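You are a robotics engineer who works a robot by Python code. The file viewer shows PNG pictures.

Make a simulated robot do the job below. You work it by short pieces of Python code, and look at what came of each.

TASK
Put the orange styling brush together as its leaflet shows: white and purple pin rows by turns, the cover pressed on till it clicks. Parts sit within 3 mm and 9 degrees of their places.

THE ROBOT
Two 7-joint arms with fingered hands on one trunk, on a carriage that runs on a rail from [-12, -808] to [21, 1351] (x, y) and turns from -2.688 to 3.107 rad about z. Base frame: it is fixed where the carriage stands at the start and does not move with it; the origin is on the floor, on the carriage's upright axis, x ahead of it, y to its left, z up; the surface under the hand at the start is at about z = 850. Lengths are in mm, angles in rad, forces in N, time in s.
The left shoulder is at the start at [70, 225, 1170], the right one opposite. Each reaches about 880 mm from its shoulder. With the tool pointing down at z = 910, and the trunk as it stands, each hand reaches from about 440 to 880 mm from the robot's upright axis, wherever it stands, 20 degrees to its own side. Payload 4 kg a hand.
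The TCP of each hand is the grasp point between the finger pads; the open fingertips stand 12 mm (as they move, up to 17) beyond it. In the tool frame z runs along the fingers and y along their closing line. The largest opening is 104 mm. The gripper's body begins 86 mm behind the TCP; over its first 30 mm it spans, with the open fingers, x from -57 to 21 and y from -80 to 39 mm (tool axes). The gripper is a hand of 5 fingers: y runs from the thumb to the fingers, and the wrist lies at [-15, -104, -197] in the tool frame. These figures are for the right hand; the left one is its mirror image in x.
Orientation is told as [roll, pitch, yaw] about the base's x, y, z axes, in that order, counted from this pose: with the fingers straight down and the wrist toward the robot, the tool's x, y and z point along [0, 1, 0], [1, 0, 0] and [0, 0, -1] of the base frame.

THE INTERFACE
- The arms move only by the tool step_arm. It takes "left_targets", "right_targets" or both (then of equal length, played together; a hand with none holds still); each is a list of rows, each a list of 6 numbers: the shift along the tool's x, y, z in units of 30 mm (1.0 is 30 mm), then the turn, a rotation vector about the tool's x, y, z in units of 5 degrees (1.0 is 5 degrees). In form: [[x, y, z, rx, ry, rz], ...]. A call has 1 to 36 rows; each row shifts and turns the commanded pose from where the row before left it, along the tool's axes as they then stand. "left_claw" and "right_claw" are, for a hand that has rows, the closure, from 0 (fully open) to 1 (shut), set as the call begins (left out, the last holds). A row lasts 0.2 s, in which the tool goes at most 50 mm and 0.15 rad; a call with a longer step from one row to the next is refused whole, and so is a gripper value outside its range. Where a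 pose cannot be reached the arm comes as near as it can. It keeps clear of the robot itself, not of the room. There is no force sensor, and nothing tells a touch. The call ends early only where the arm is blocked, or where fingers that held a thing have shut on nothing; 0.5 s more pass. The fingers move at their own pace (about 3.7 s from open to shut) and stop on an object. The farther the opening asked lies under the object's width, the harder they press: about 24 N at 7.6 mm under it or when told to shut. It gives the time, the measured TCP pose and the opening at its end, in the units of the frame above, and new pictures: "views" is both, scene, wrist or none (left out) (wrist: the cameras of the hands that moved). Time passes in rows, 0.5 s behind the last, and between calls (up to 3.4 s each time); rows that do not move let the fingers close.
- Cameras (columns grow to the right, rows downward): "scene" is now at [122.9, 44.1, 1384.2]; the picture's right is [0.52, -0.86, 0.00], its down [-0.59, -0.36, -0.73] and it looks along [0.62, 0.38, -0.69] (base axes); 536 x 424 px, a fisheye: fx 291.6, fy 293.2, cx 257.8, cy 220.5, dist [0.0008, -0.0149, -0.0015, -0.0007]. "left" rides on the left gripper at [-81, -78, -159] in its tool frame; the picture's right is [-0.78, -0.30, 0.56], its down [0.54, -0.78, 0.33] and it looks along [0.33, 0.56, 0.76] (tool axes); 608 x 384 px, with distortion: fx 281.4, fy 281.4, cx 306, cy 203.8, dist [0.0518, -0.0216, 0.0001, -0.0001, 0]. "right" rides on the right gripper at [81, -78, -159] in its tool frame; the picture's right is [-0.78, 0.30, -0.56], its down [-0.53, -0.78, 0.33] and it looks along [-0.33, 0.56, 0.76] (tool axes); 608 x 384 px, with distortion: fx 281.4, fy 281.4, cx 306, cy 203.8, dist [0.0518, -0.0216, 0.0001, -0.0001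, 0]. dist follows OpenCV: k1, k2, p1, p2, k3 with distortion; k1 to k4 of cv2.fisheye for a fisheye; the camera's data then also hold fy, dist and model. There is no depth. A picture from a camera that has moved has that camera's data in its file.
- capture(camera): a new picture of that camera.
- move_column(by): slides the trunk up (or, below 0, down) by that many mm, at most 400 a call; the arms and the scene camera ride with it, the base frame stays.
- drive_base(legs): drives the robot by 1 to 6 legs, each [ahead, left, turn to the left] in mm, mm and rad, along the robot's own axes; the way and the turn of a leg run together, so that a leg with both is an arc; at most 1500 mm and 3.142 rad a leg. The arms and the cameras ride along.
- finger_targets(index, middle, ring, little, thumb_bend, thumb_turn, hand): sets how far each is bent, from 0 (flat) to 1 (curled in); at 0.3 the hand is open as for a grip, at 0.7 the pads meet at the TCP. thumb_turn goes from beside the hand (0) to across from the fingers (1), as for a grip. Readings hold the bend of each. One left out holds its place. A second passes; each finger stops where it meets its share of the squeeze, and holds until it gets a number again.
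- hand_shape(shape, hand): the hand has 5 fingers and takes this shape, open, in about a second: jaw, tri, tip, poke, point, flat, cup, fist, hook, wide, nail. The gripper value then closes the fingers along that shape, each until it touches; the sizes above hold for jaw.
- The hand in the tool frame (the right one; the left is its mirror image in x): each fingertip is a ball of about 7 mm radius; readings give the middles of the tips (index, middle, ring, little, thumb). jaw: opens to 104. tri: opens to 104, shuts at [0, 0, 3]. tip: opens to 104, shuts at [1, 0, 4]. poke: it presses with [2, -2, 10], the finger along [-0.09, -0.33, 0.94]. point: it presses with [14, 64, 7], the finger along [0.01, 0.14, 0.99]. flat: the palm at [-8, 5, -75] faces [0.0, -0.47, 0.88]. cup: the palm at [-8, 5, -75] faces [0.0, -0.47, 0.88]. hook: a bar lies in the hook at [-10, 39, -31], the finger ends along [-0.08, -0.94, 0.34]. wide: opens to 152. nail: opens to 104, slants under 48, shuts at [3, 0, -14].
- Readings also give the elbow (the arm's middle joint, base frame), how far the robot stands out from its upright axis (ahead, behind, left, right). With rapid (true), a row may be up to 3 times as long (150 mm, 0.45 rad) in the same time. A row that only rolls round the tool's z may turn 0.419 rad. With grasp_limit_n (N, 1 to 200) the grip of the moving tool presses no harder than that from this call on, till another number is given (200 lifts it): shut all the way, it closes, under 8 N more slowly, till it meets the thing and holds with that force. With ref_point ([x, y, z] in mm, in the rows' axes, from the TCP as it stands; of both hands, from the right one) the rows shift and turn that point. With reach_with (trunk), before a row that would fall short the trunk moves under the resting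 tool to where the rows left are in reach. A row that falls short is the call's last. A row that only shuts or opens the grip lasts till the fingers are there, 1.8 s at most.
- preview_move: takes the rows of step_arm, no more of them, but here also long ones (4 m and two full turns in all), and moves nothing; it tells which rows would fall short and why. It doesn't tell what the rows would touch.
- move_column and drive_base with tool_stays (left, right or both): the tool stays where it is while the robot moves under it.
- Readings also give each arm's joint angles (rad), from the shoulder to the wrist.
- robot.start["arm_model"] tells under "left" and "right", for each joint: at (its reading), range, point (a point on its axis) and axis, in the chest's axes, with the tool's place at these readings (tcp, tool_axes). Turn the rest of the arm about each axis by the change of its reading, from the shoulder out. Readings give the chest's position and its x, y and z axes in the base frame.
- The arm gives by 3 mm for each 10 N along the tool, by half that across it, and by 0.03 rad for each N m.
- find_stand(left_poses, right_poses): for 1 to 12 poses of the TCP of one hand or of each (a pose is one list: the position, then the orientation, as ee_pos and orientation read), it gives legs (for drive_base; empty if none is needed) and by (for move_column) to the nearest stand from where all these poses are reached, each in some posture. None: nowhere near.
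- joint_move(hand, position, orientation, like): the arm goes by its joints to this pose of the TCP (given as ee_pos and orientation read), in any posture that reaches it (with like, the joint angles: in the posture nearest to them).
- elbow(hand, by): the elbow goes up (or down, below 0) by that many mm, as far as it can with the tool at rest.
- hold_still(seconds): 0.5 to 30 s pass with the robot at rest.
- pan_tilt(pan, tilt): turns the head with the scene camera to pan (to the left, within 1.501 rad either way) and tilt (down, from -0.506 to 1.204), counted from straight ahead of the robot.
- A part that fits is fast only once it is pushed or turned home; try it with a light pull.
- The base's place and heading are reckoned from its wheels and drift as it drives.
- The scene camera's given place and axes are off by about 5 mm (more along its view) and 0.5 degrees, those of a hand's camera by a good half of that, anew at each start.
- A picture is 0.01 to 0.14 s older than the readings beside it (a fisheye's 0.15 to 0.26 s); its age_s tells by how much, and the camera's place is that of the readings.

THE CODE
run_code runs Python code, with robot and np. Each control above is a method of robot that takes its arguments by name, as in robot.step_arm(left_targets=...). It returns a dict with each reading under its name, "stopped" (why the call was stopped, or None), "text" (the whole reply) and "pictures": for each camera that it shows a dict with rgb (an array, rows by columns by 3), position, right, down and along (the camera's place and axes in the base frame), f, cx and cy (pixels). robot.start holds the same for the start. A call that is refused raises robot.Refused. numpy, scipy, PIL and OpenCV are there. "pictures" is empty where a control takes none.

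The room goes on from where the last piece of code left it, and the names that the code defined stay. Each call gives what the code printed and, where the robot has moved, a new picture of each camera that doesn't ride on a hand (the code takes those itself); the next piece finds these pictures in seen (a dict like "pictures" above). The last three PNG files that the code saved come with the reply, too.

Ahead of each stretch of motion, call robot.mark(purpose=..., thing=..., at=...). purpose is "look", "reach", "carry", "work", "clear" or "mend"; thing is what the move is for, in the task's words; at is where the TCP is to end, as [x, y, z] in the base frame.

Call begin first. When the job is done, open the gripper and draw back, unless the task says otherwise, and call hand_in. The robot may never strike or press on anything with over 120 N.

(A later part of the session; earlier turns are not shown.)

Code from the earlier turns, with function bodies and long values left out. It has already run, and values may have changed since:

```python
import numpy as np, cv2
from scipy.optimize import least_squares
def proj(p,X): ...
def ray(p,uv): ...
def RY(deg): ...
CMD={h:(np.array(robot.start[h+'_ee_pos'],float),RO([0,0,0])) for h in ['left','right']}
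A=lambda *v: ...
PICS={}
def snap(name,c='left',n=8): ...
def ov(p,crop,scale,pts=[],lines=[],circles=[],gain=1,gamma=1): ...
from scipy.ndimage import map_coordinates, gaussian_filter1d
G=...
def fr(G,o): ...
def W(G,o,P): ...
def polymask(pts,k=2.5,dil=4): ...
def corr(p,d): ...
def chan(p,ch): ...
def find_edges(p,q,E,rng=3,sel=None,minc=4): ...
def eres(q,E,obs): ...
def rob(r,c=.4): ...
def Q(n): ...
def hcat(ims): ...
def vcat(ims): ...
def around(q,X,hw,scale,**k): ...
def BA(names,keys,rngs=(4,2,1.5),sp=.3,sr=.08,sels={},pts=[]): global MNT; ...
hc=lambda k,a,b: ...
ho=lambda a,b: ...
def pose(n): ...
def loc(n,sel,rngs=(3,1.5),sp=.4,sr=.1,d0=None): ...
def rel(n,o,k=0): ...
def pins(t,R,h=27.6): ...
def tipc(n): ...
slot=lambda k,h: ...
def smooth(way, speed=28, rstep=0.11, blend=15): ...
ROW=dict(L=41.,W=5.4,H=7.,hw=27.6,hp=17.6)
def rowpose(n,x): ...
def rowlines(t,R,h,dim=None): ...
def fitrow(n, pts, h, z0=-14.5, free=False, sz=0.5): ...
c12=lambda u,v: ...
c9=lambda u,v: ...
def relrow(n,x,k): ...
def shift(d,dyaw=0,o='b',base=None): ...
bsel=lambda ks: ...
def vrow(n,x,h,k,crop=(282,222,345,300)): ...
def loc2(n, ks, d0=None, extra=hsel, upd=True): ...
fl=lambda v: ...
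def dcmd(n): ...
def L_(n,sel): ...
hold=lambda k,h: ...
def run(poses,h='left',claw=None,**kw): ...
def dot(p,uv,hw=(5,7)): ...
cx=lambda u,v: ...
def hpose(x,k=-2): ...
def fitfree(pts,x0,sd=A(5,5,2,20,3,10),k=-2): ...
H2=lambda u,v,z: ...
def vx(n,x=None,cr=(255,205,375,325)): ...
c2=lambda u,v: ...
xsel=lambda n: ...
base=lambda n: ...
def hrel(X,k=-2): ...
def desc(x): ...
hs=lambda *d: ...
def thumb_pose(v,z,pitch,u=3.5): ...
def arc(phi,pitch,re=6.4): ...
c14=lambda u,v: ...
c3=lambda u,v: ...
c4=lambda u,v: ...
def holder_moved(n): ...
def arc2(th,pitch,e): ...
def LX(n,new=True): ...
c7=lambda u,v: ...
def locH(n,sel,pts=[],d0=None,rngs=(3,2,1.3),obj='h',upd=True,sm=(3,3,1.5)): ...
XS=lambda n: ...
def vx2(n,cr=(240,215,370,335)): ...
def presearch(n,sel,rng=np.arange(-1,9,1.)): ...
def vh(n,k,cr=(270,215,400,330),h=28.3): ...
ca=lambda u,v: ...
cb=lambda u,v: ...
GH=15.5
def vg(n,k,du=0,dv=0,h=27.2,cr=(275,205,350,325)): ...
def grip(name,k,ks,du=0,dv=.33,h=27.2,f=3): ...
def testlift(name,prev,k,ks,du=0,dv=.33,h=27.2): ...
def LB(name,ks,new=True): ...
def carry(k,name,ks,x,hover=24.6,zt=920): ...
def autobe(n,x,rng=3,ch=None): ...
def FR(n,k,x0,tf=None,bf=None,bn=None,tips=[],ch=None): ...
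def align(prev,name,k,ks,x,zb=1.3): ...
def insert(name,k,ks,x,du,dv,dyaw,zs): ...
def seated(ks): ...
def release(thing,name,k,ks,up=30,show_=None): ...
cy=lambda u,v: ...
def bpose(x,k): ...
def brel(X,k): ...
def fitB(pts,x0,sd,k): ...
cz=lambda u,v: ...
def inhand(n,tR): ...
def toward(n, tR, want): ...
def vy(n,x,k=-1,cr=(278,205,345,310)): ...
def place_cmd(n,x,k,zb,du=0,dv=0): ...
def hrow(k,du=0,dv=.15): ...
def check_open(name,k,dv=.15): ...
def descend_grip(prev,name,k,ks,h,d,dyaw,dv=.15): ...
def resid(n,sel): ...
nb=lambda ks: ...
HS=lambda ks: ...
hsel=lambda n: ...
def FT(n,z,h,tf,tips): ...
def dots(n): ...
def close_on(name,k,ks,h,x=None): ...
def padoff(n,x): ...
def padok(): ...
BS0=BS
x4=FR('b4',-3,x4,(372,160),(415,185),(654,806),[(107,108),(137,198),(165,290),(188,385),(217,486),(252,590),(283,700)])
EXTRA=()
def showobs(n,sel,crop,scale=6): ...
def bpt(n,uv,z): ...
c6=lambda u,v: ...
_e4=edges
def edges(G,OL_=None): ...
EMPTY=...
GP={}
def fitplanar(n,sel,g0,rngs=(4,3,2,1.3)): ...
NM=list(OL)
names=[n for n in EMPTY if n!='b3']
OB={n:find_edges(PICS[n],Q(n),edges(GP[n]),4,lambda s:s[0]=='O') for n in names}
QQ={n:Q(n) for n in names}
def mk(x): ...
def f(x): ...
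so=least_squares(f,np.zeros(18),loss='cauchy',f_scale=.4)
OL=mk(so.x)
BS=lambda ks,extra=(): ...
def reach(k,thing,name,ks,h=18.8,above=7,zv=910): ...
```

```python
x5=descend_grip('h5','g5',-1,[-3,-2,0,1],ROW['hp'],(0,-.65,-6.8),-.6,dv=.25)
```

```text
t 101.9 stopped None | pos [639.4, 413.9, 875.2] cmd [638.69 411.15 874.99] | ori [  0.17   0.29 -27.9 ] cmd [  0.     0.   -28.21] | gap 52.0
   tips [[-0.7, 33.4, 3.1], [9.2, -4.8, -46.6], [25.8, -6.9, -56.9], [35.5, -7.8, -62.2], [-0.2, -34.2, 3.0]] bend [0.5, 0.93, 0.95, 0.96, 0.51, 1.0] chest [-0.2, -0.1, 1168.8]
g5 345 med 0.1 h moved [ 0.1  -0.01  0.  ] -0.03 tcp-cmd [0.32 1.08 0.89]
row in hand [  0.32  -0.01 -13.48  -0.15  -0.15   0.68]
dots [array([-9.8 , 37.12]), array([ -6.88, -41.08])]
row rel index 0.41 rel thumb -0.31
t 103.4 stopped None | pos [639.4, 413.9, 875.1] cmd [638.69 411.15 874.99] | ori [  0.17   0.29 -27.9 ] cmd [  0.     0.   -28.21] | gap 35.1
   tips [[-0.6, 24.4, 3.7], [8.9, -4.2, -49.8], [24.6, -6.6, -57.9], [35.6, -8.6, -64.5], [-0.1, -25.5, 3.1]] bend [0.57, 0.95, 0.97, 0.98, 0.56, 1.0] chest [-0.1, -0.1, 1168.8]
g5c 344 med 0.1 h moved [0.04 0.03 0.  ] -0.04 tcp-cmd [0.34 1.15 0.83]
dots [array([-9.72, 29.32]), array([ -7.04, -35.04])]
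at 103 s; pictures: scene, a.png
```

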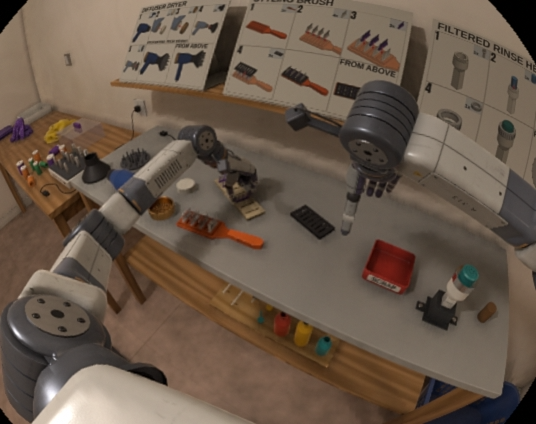

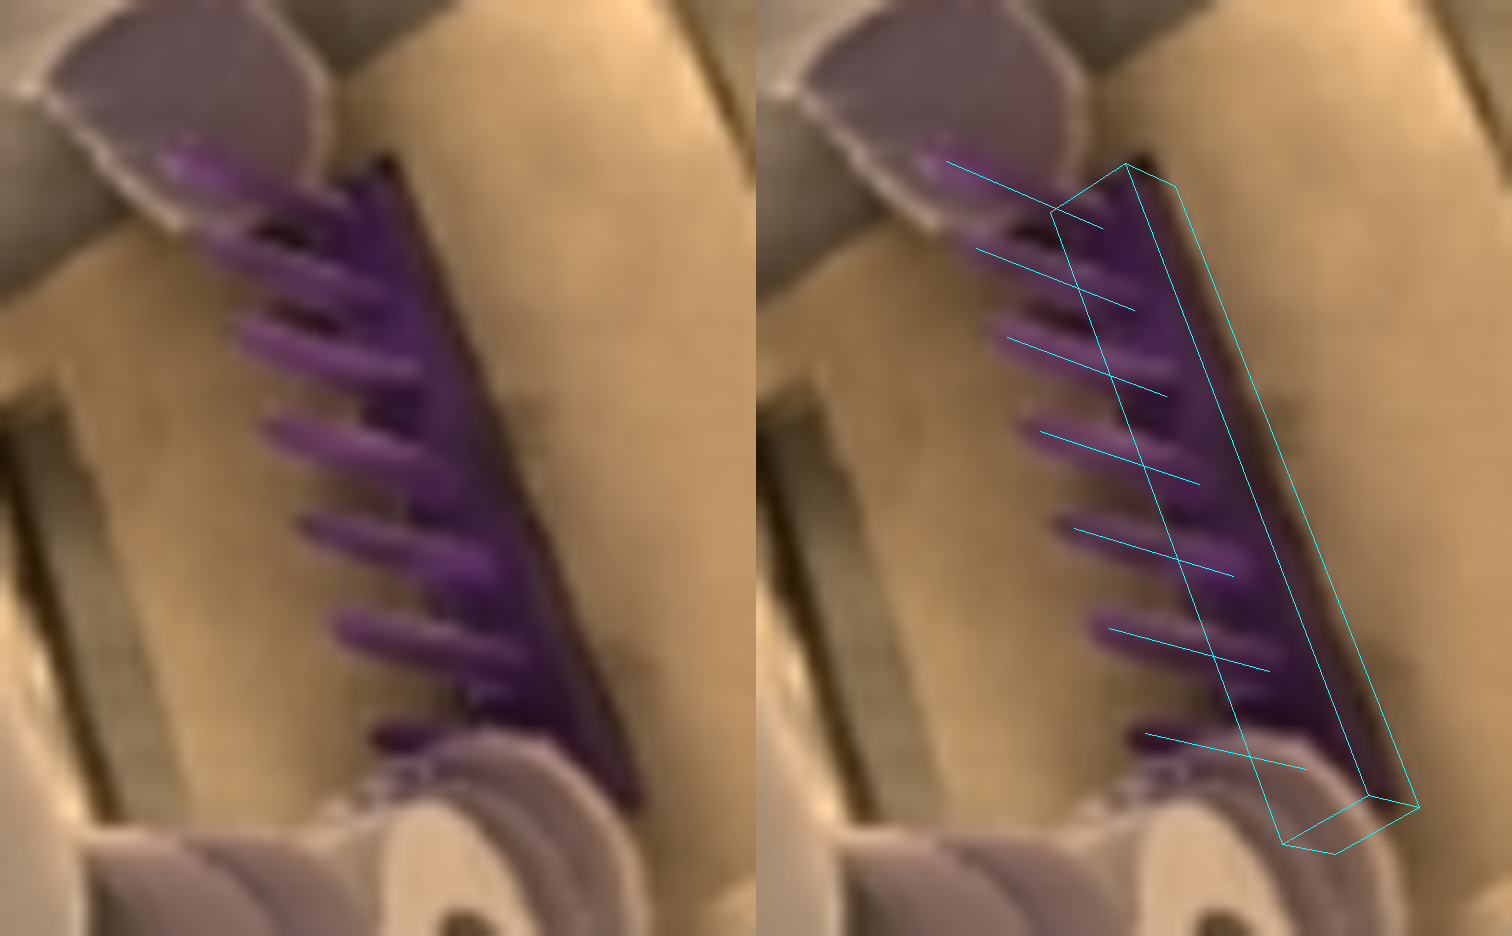

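```python
x5=FT('g5c',x5[2],ROW['hp'],(372,168),[(184,162),(218,249),(250,337),(280,431),(314,527),(348,630),(387,738)])
print(padok())
if padok():
    robot.mark(purpose='carry',thing='first purple pin row',at=fl(slot(2,-x5[2])))
    run([shift([0,0,1]),shift([0,0,2.5])]); snap('g5d'); locH('g5d',HS([-3,-2,0,1]),sm=(.3,.3,.15)); dots('g5d')
    cr=(282,222,345,300); hcat([ov(Q('g5d'),cr,12,gain=1.9),ov(Q('g5d'),cr,12,gain=1.9,lines=rowlines(*rowpose('g5d',x5),ROW['hp']))]).save('a.png')
```

```text
g5c row in hand [  0.17   0.03 -13.48  -0.76   0.5    0.73] sd [0.2  0.44 0.1  1.64 0.68 0.92] rms 0.28
dots [array([-9.72, 29.32]), array([ -7.04, -35.04])]
rel index 0.52 rel thumb 0.01
True
t 104.1 stopped None | pos [638.1, 412.6, 877.6] cmd [638.69 411.15 877.49] | ori [  0.17   0.29 -27.9 ] cmd [  0.     0.   -28.21] | gap 35.0
   tips [[-0.6, 24.4, 3.7], [8.9, -4.2, -49.8], [25.1, -5.9, -57.8], [35.6, -8.6, -64.5], [-0.1, -25.5, 3.1]] bend [0.57, 0.95, 0.97, 0.98, 0.56, 1.0] chest [-0.0, -0.1, 1168.8]
g5d 345 med 0.1 h moved [ 0.06 -0.    0.  ] -0.04 tcp-cmd [-0.51  0.78  0.2 ]
dots [array([-9.67, 29.46]), array([ -7.01, -34.96])]
at 104 s; pictures: scene, a.png
```

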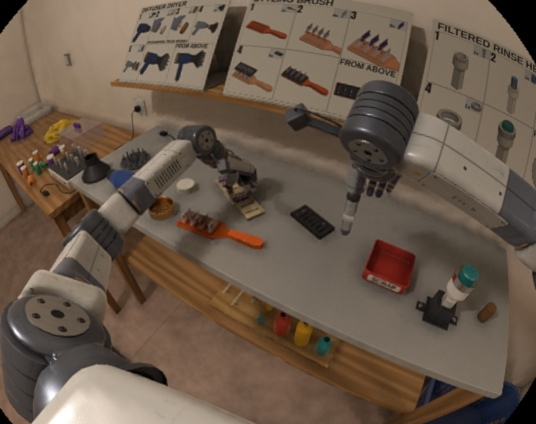

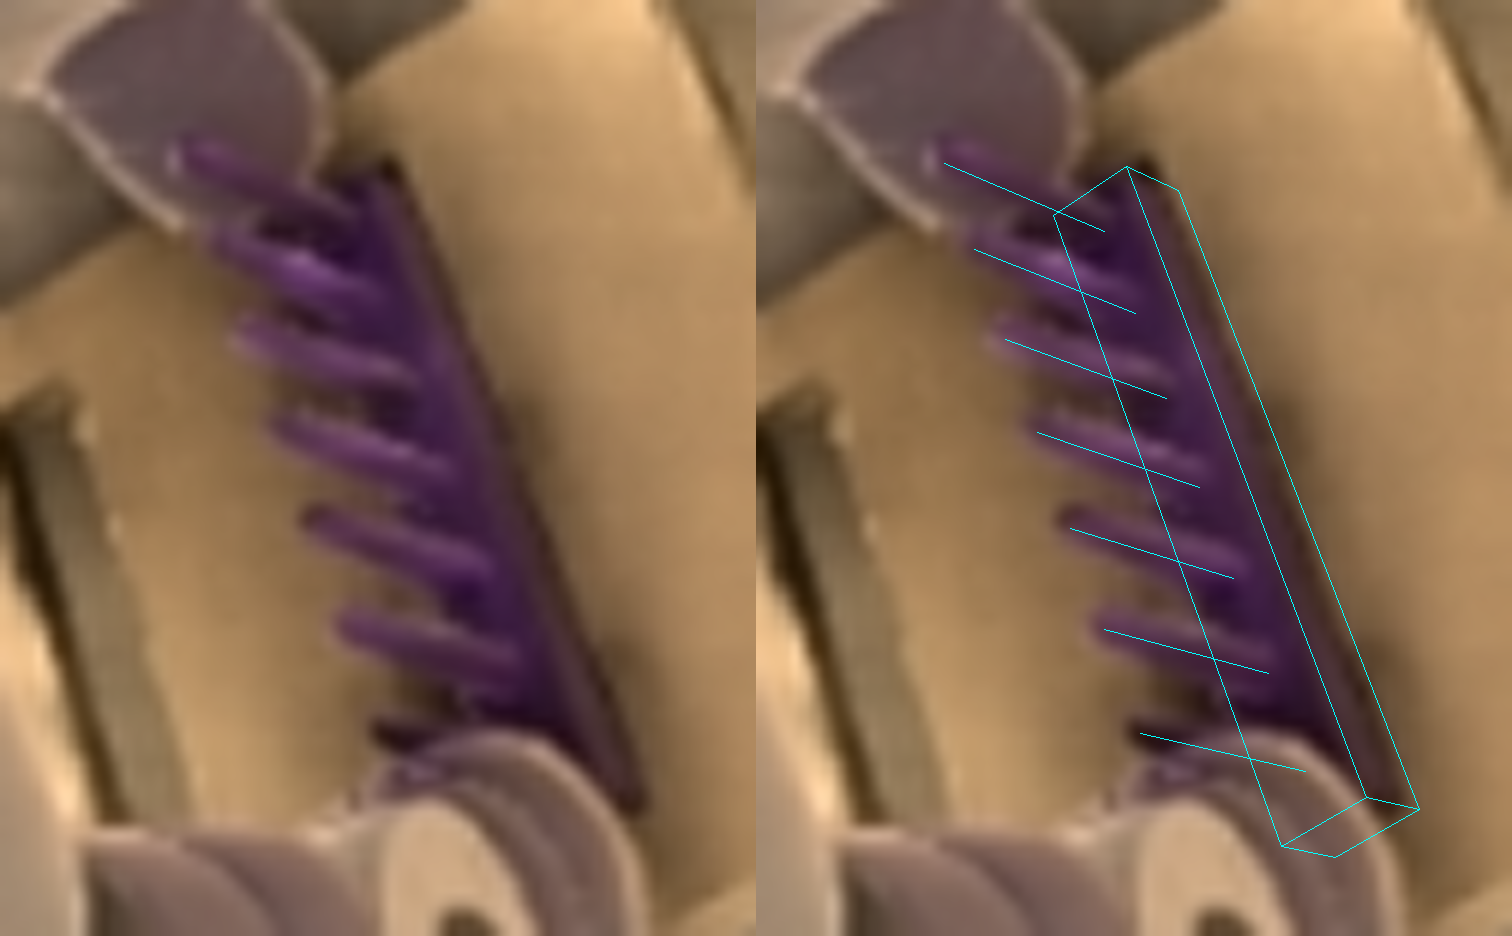

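```python
carry(2,'b5',[],x5,hover=-x5[2]+10.7,zt=924)
```

```text
t 107.9 stopped None | pos [499.8, 485.8, 886.3] cmd [501.38 486.64 887.04] | ori [0.11 0.06 6.13] cmd [0.   0.   5.95] | gap 35.0
   tips [[-0.6, 24.4, 3.7], [8.9, -4.2, -49.8], [25.1, -5.9, -57.8], [35.6, -8.6, -64.5], [-0.1, -25.5, 3.1]] bend [0.57, 0.95, 0.97, 0.98, 0.56, 1.0] chest [-0.1, -0.0, 1169.6]
b5 563 med 0.1 b moved [ 0.09 -0.07  0.  ] -0.08 tcp-cmd [-0.01 -0.86 -0.13]
rel to b 2 [-0.62 -0.89 23.15] [0.05 0.09 0.2 ]
dots [array([-9.43, 29.3 ]), array([ -7.07, -34.77])]
at 108 s; pictures: scene, a.png
```

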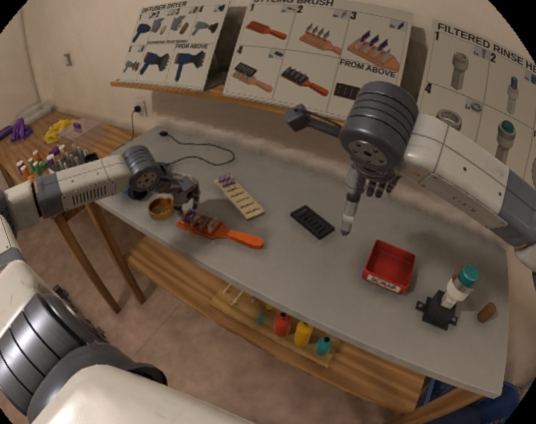

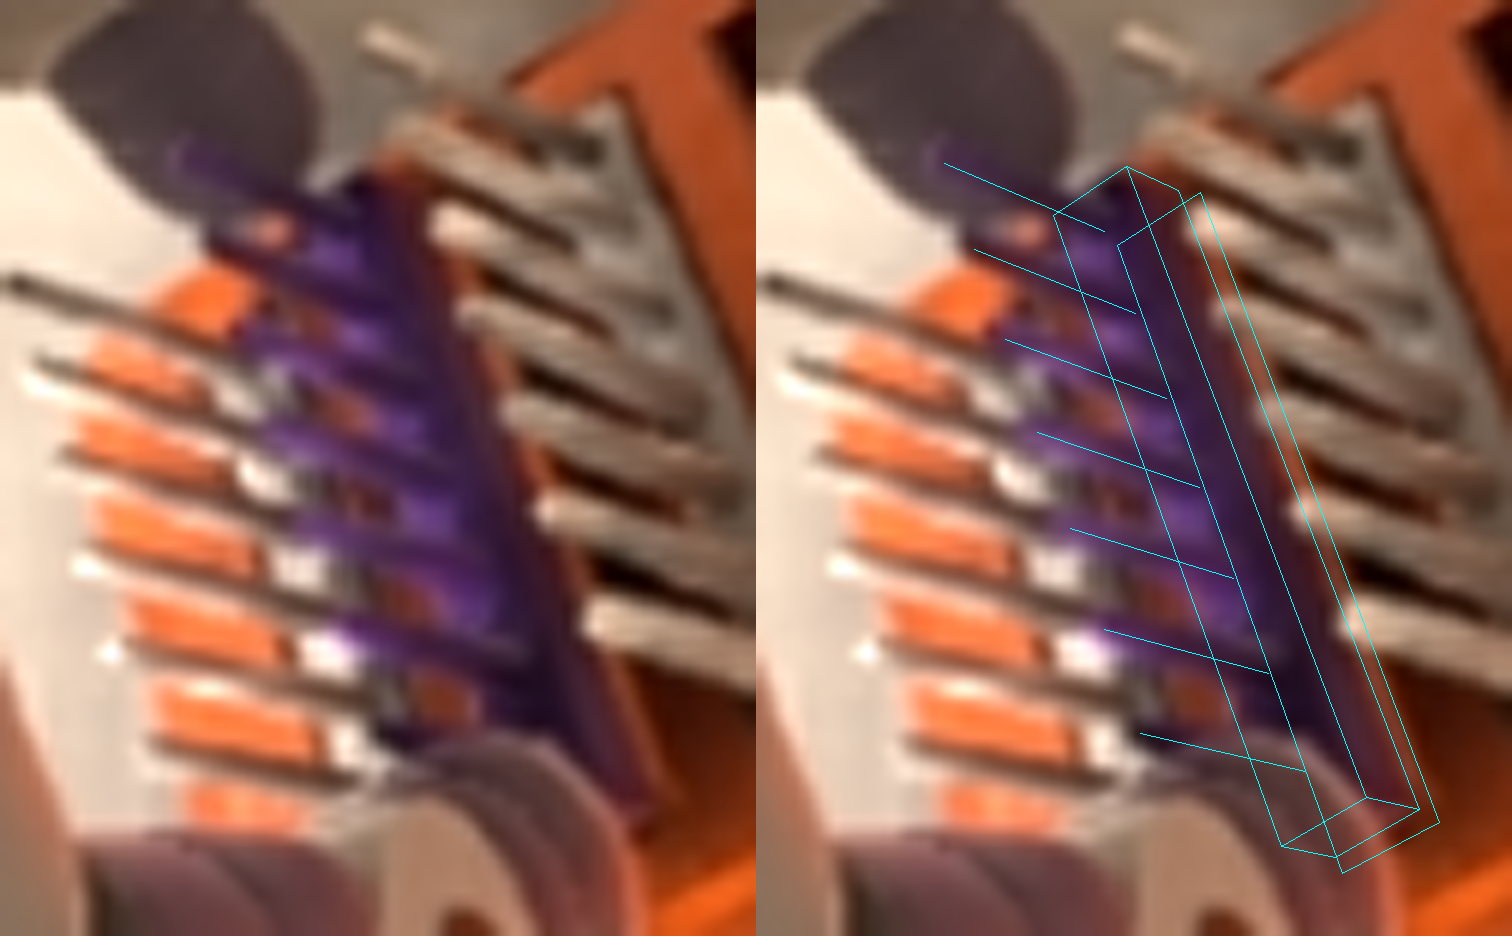

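```python
def penh(n,x=None,k=None,cr=(282,222,345,300)):
    q=dict(Q(n)); a=np.asarray(q['rgb'],float); v=(a[...,2]-a[...,1])/(a.sum(2)+30)*900+128; q2=dict(q); q2['rgb']=np.stack([v]*3,-1)
    L=rowlines(*rowpose(n,x),ROW['hp']) if x is not None else []
    return hcat([ov(q,cr,12,gain=2.4,gamma=.7),ov(q2,cr,12,lines=L)])
penh('b5',x5).save('a.png'); relrow('b5',x5,2); padoff('b5',x5)
```

```text
row bottom centre rel slot [-0.52 -0.92  3.67] angles [-0.71  0.59  0.93]
dots [array([-9.43, 29.3 ]), array([ -7.07, -34.77])]
rel index 0.23 rel thumb 0.03
at 108 s; pictures: a.png
```

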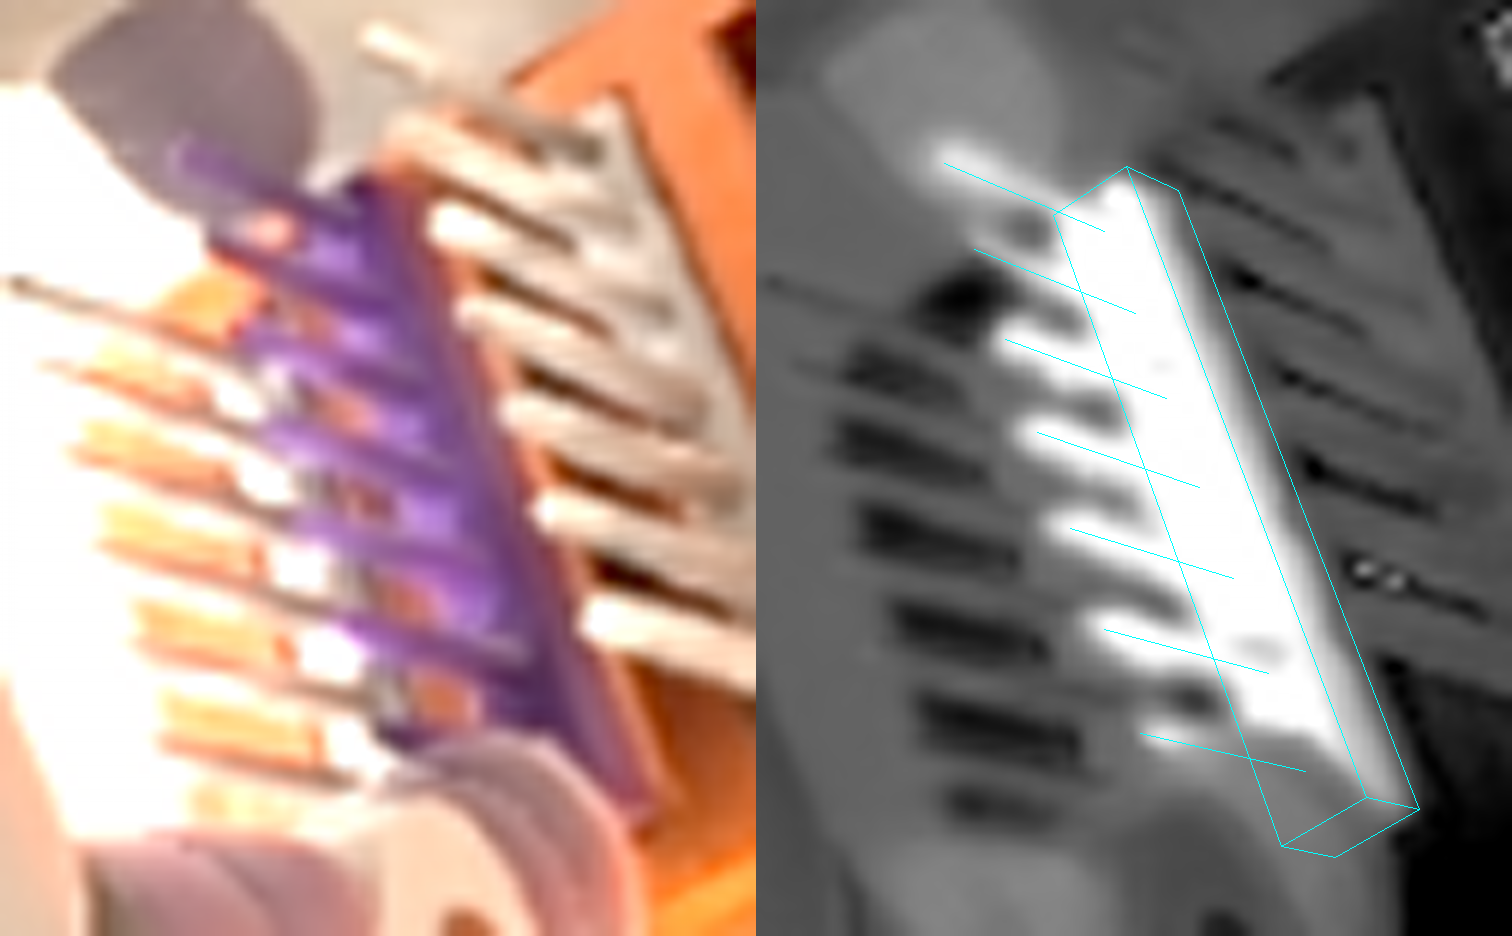

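```python
def prof(n,P0,P1,ss=np.arange(-6,6.1,1)):
    q=Q(n); a,b=proj(q,[P0,P1]); d=(b-a)/np.linalg.norm(b-a); nn=A(-d[1],d[0]); nn*=np.sign(nn[0]+1e-9) if abs(nn[0])>.7 else np.sign(nn[1])
    im=np.asarray(q['rgb'],float); ts=np.linspace(0,1,12)
    out=np.array([[map_coordinates(im[...,c],[(a+(b-a)*ts[:,None]+s*nn)[:,1],(a+(b-a)*ts[:,None]+s*nn)[:,0]],order=1).mean() for s in ss] for c in range(3)])
    print('s',ss); print(out.round(0).astype(int))
t,R=rowpose('b5',x5); np.set_printoptions(linewidth=200)
ss=np.arange(-5,5.1,.5)
prof('b5',t+R@A(-20,-3,-6),t+R@A(-14,-3,-6),ss)
prof('b5',t+R@A(-12,-3,-6),t+R@A(0,-3,-6),ss)
prof('b5',t+R@A(6,-3,-6),t+R@A(18,-3,-6),ss)
print('near end'); prof('b5',t+R@A(-21,-3,-2),t+R@A(-21,-3,-5),ss)
print('far end'); prof('b5',t+R@A(21,-2,0),t+R@A(21,1,0),ss)
```

```text
s [-5.  -4.5 -4.  -3.5 -3.  -2.5 -2.  -1.5 -1.  -0.5  0.   0.5  1.   1.5  2.   2.5  3.   3.5  4.   4.5  5. ]
[[60 55 52 51 52 53 54 56 60 67 74 78 75 67 57 51 48 47 46 47 48]
 [35 30 26 24 24 24 23 23 25 28 33 36 33 25 18 14 13 14 14 16 17]
 [39 35 33 32 32 31 29 27 25 25 26 25 19 11  5  2  2  3  4  5  6]]
s [-5.  -4.5 -4.  -3.5 -3.  -2.5 -2.  -1.5 -1.  -0.5  0.   0.5  1.   1.5  2.   2.5  3.   3.5  4.   4.5  5. ]
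[[ 32  32  33  36  38  41  43  49  59  75  91 101 104 100  93  86  82  78  75  73  72]
 [ 16  15  15  16  18  19  20  23  32  46  60  70  72  70  66  62  60  58  57  55  54]
 [ 34  32  30  30  29  28  26  27  32  41  52  57  58  55  51  49  48  47  46  45  44]]
s [-5.  -4.5 -4.  -3.5 -3.  -2.5 -2.  -1.5 -1.  -0.5  0.   0.5  1.   1.5  2.   2.5  3.   3.5  4.   4.5  5. ]
[[ 38  38  40  42  45  48  51  56  65  78  90  99 102 101  98  93  89  86  84  84  83]
 [ 20  19  19  20  22  23  24  27  35  45  56  64  69  70  70  68  67  67  66  66  66]
 [ 41  39  37  35  34  32  31  30  34  40  47  52  55  56  55  54  54  54  54  54  54]]
near end
s [-5.  -4.5 -4.  -3.5 -3.  -2.5 -2.  -1.5 -1.  -0.5  0.   0.5  1.   1.5  2.   2.5  3.   3.5  4.   4.5  5. ]
[[ 69  72  75  76  75  72  67  63  61  60  64  68  70  72  73  76  84  92 102 109 112]
 [ 27  30  32  33  33  31  27  24  22  22  25  28  29  29  29  30  35  40  47  52  53]
 [ 15  18  21  23  24  24  23  21  20  20  23  25  24  22  19  18  21  25  31  35  37]]
far end
s [-5.  -4.5 -4.  -3.5 -3.  -2.5 -2.  -1.5 -1.  -0.5  0.   0.5  1.   1.5  2.   2.5  3.   3.5  4.   4.5  5. ]
[[55 58 62 68 75 84 91 93 87 71 54 43 36 34 34 33 33 33 35 37 38]
 [41 44 48 54 62 71 79 80 73 57 39 27 20 18 17 16 15 15 16 18 18]
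 [39 42 45 50 58 67 75 78 73 59 45 36 32 32 34 34 35 36 39 41 42]]
at 108 s; pictures: none, as the robot has not moved
```

```python
snap('b5x',n=16); LB('b5x',[],new=False)
cr=(300,255,345,300)
hcat([ov(Q('b4'),cr,12,gain=2.2,gamma=.8),ov(Q('b5x'),cr,12,gain=2.6,gamma=.8),ov(Q('g5d'),cr,12,gain=2.6,gamma=.8)]).save('a.png')
t,R=rowpose('b5x',x5)
prof('b5x',t+R@A(-20,-3,-6),t+R@A(-14,-3,-6),ss)
t,R=rowpose('g5d',x5)
prof('g5d',t+R@A(-20,-3,-6),t+R@A(-14,-3,-6),ss-2)
prof('g5d',t+R@A(-10,-3,-6),t+R@A(14,-3,-6),ss-2)
t,R=rowpose('b4',x4)
prof('b4',t+R@A(-20,-3,-6),t+R@A(-14,-3,-6),ss)
prof('b4',t+R@A(-10,-3,-6),t+R@A(14,-3,-6),ss)
```

```text
b5x 563 med 0.1 b moved [0.01 0.01 0.  ] -0.01 tcp-cmd [ 0.   -0.85 -0.15]
s [-5.  -4.5 -4.  -3.5 -3.  -2.5 -2.  -1.5 -1.  -0.5  0.   0.5  1.   1.5  2.   2.5  3.   3.5  4.   4.5  5. ]
[[56 52 49 48 48 50 51 53 57 63 70 74 71 63 54 48 45 44 44 44 45]
 [32 27 24 22 22 22 22 21 23 26 31 33 30 23 17 13 12 12 13 14 15]
 [36 33 30 30 30 29 27 25 23 23 24 23 18 10  4  1  1  2  3  5  6]]
s [-7.  -6.5 -6.  -5.5 -5.  -4.5 -4.  -3.5 -3.  -2.5 -2.  -1.5 -1.  -0.5  0.   0.5  1.   1.5  2.   2.5  3. ]
[[63 61 59 54 49 44 40 38 37 37 36 36 38 44 51 56 58 60 63 65 68]
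 [48 46 44 40 35 30 26 25 24 24 24 24 26 32 38 43 45 47 48 50 52]
 [43 42 40 37 33 29 26 25 24 24 22 21 21 24 28 31 32 32 33 34 36]]
s [-7.  -6.5 -6.  -5.5 -5.  -4.5 -4.  -3.5 -3.  -2.5 -2.  -1.5 -1.  -0.5  0.   0.5  1.   1.5  2.   2.5  3. ]
[[36 36 35 35 35 36 37 39 40 39 39 39 40 46 53 56 59 61 63 65 68]
 [19 18 18 18 18 20 21 23 25 25 25 26 27 33 40 43 45 47 48 50 52]
 [37 36 36 35 34 34 34 33 32 29 26 24 23 26 30 31 32 32 33 35 36]]
s [-5.  -4.5 -4.  -3.5 -3.  -2.5 -2.  -1.5 -1.  -0.5  0.   0.5  1.   1.5  2.   2.5  3.   3.5  4.   4.5  5. ]
[[ 84  90  98 104 108 110 111 111 109 101  89  76  69  66  67  69  72  76  80  84  87]
 [ 61  67  74  79  82  82  82  81  78  69  54  40  30  25  25  25  26  28  31  34  36]
 [ 48  53  60  64  66  66  66  65  61  52  38  23  13   7   6   5   6   7  10  12  14]]
s [-5.  -4.5 -4.  -3.5 -3.  -2.5 -2.  -1.5 -1.  -0.5  0.   0.5  1.   1.5  2.   2.5  3.   3.5  4.   4.5  5. ]
[[106 107 108 110 112 113 115 116 116 110  98  89  85  85  88  91  88  85  84  84  85]
 [ 89  88  87  86  85  85  85  83  81  72  57  45  38  34  37  38  35  33  32  33  34]
 [ 75  74  72  70  69  68  67  66  63  54  38  24  16  11  12  13  11   9  10  11  13]]
at 108 s; pictures: a.png
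```

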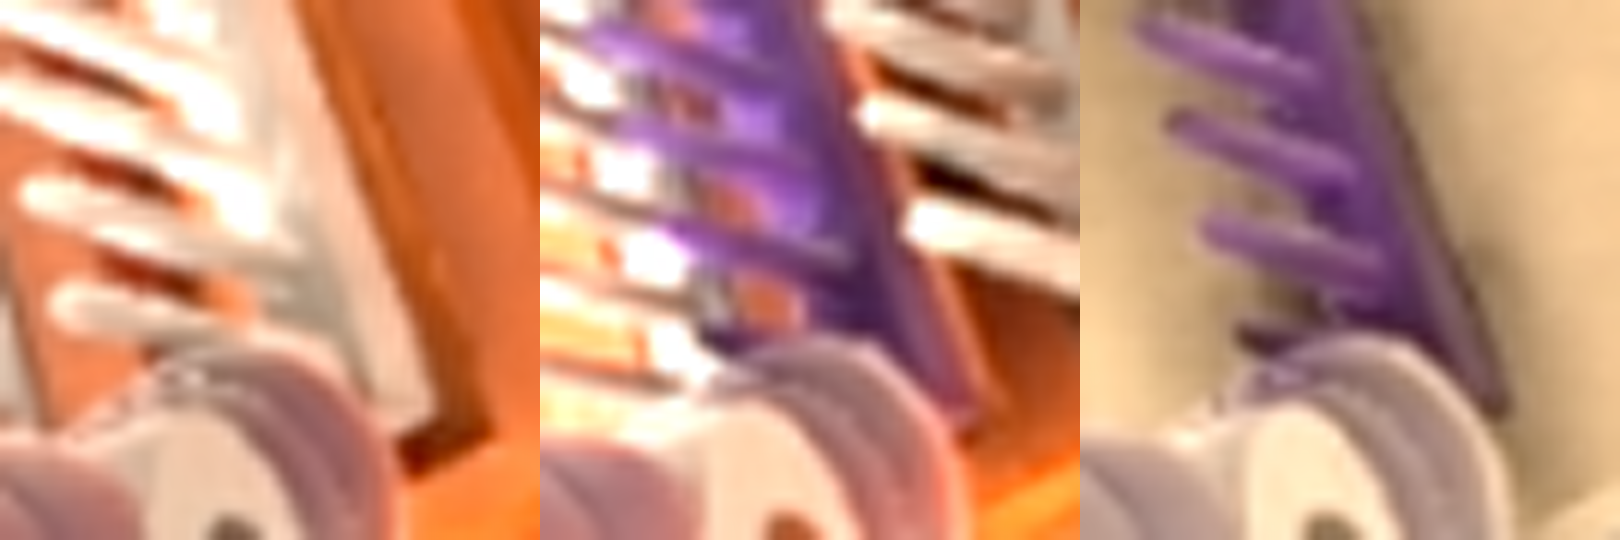

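```python
x5=x5+A(.1,-.15,0,0,0,-.2)
align('b5x','b5b',2,[],x5,1.3)
penh('b5b',x5).save('b.png')
```

```text
row bottom centre rel slot [-0.42 -1.07  3.65] angles [-0.7   0.59  0.74]
t 108.6 stopped None | pos [501.7, 487.9, 885.3] cmd [501.69 487.75 884.68] | ori [0.06 0.11 5.21] cmd [0.   0.   5.22] | gap 35.0
   tips [[-0.6, 24.4, 3.7], [8.9, -4.2, -49.8], [25.1, -5.9, -57.8], [35.6, -8.6, -64.5], [-0.1, -25.5, 3.1]] bend [0.57, 0.95, 0.97, 0.98, 0.56, 1.0] chest [-0.1, -0.0, 1169.7]
b5b 573 med 0.09 b moved [-0.18 -0.09  0.  ] 0.04 tcp-cmd [ 0.12 -0.33  0.44]
dots [array([-9.44, 29.3 ]), array([ -7.07, -34.79])]
row bottom centre rel slot [0.39 0.6  1.89] angles [-0.66  0.54 -0.25]
at 109 s; pictures: scene, a.png, b.png
```

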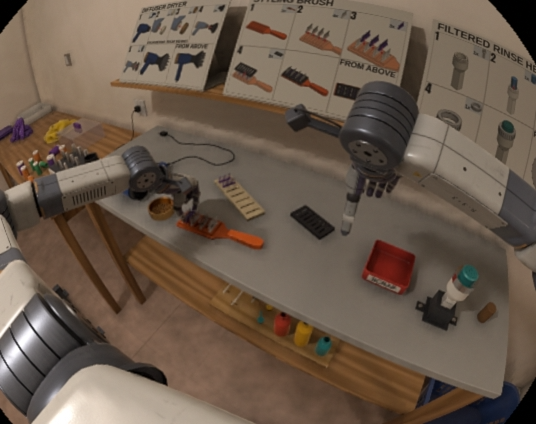

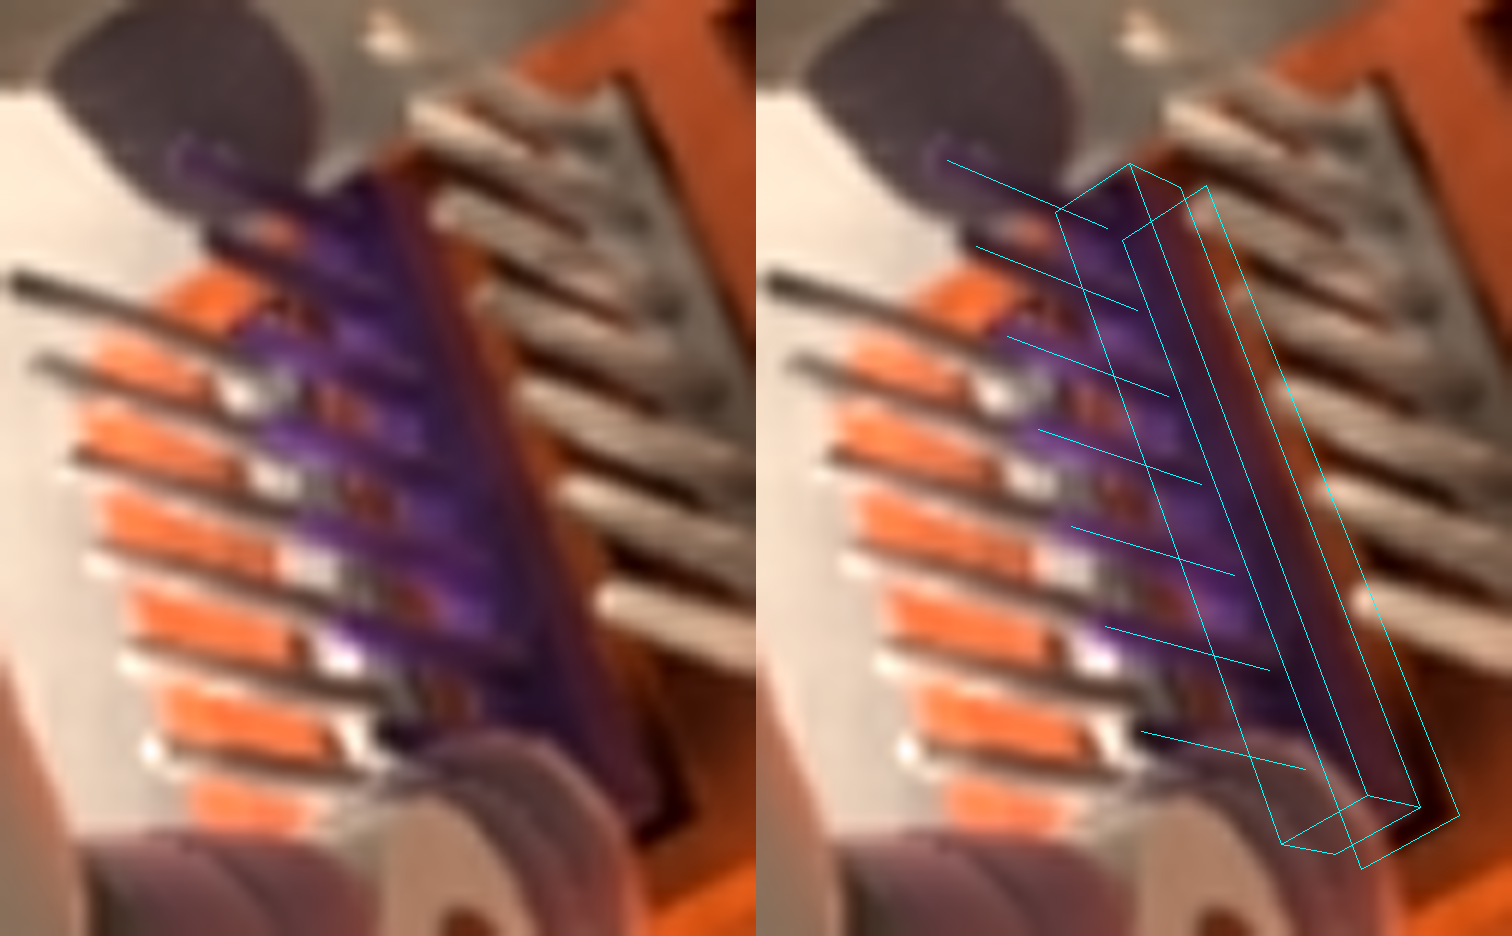

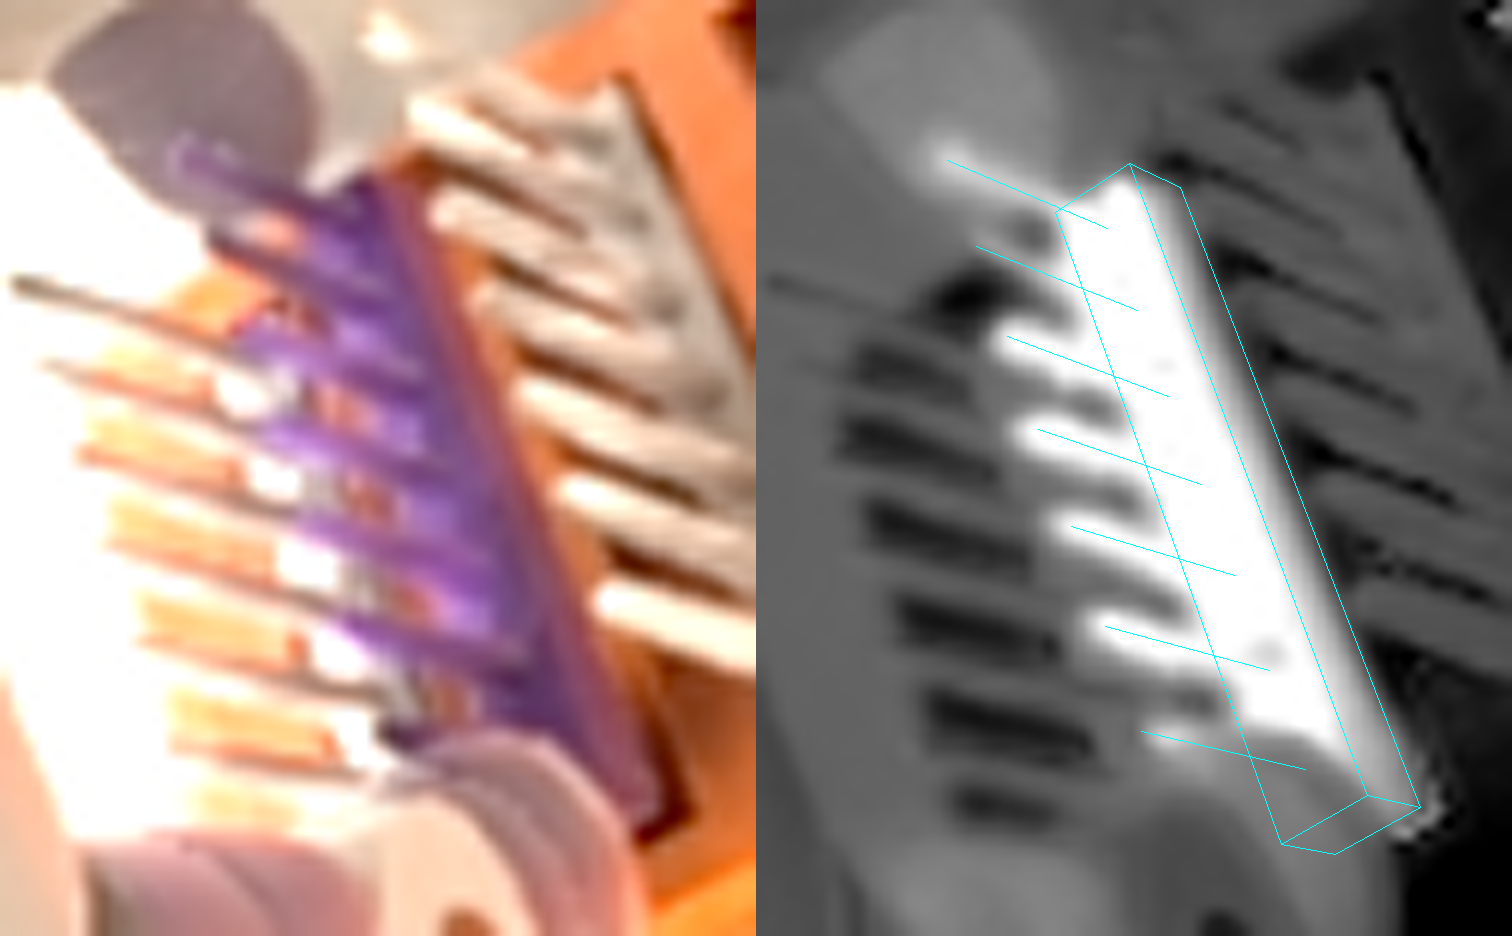

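```python
insert('b5c',2,[],x5,-.25,-.5,.1,(-.8,-1.7))
```

```text
t 109.3 stopped None | pos [500.0, 488.0, 882.6] cmd [501.49 487.23 882.98] | ori [0.06 0.11 5.21] cmd [0.   0.   5.32] | gap 35.0
   tips [[-0.6, 24.4, 3.7], [8.9, -4.2, -49.8], [25.1, -5.9, -57.8], [35.6, -8.6, -64.5], [-0.1, -25.5, 3.1]] bend [0.57, 0.95, 0.97, 0.98, 0.56, 1.0] chest [-0.1, -0.1, 1169.6]
b5c 568 med 0.1 b moved [0.08 0.   0.  ] 0.02 tcp-cmd [ 0.14 -0.06 -0.46]
dots [array([-9.45, 29.28]), array([ -7.06, -34.78])]
row bottom centre rel slot [ 0.1   0.38 -0.72] angles [-0.66  0.58 -0.24]
at 109 s; pictures: scene, a.png
```

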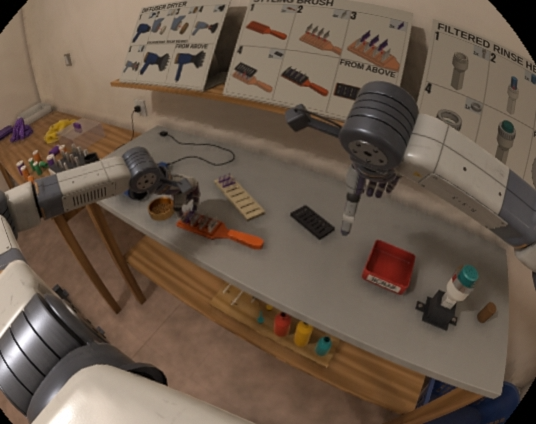

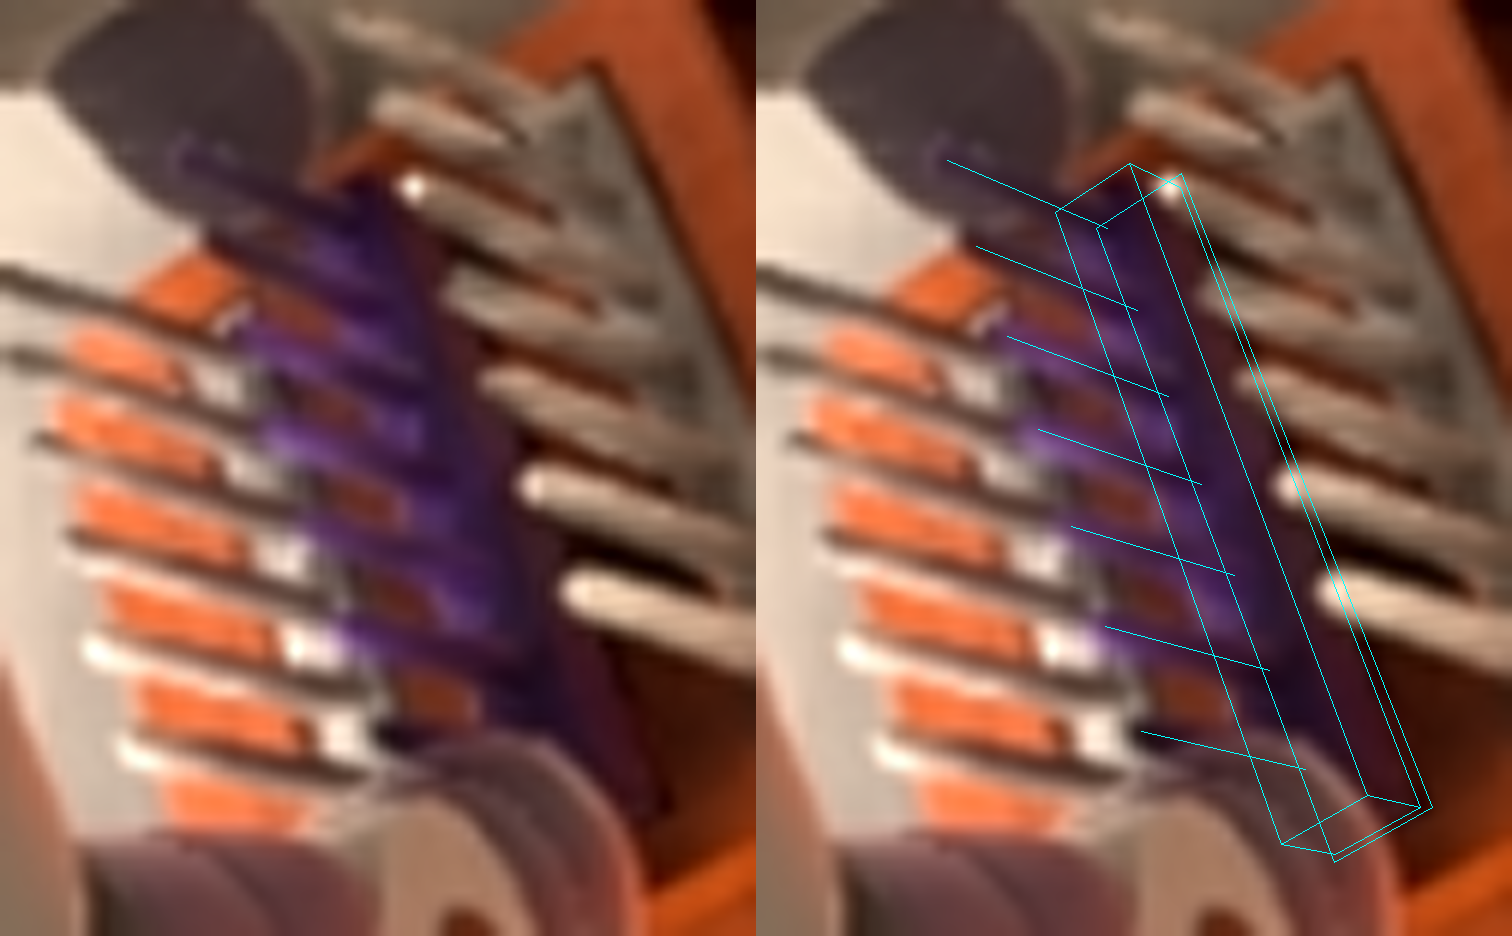

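```python
robot.mark(purpose='work',thing='first purple pin row',at=fl(shift([0,0,-5.8])[0]))
insert('b5d',2,[],x5,0,-.2,0,(-1,-2.5))
```

```text
t 110.1 stopped None | pos [500.9, 485.6, 879.9] cmd [501.51 487.03 880.48] | ori [0.06 0.11 5.21] cmd [0.   0.   5.32] | gap 35.0
   tips [[-0.6, 24.4, 3.7], [8.9, -4.2, -49.8], [25.1, -5.9, -57.8], [35.6, -8.6, -64.5], [-0.1, -25.5, 3.1]] bend [0.57, 0.95, 0.97, 0.98, 0.56, 1.0] chest [-0.1, -0.1, 1169.7]
b5d 562 med 0.09 b moved [-0.14 -0.01  0.  ] 0.15 tcp-cmd [-0.51 -0.33 -0.19]
dots [array([-9.46, 29.36]), array([ -7.07, -34.76])]
row bottom centre rel slot [-0.36 -0.   -2.95] angles [-0.63  0.58 -0.41]
at 110 s; pictures: scene, a.png
```

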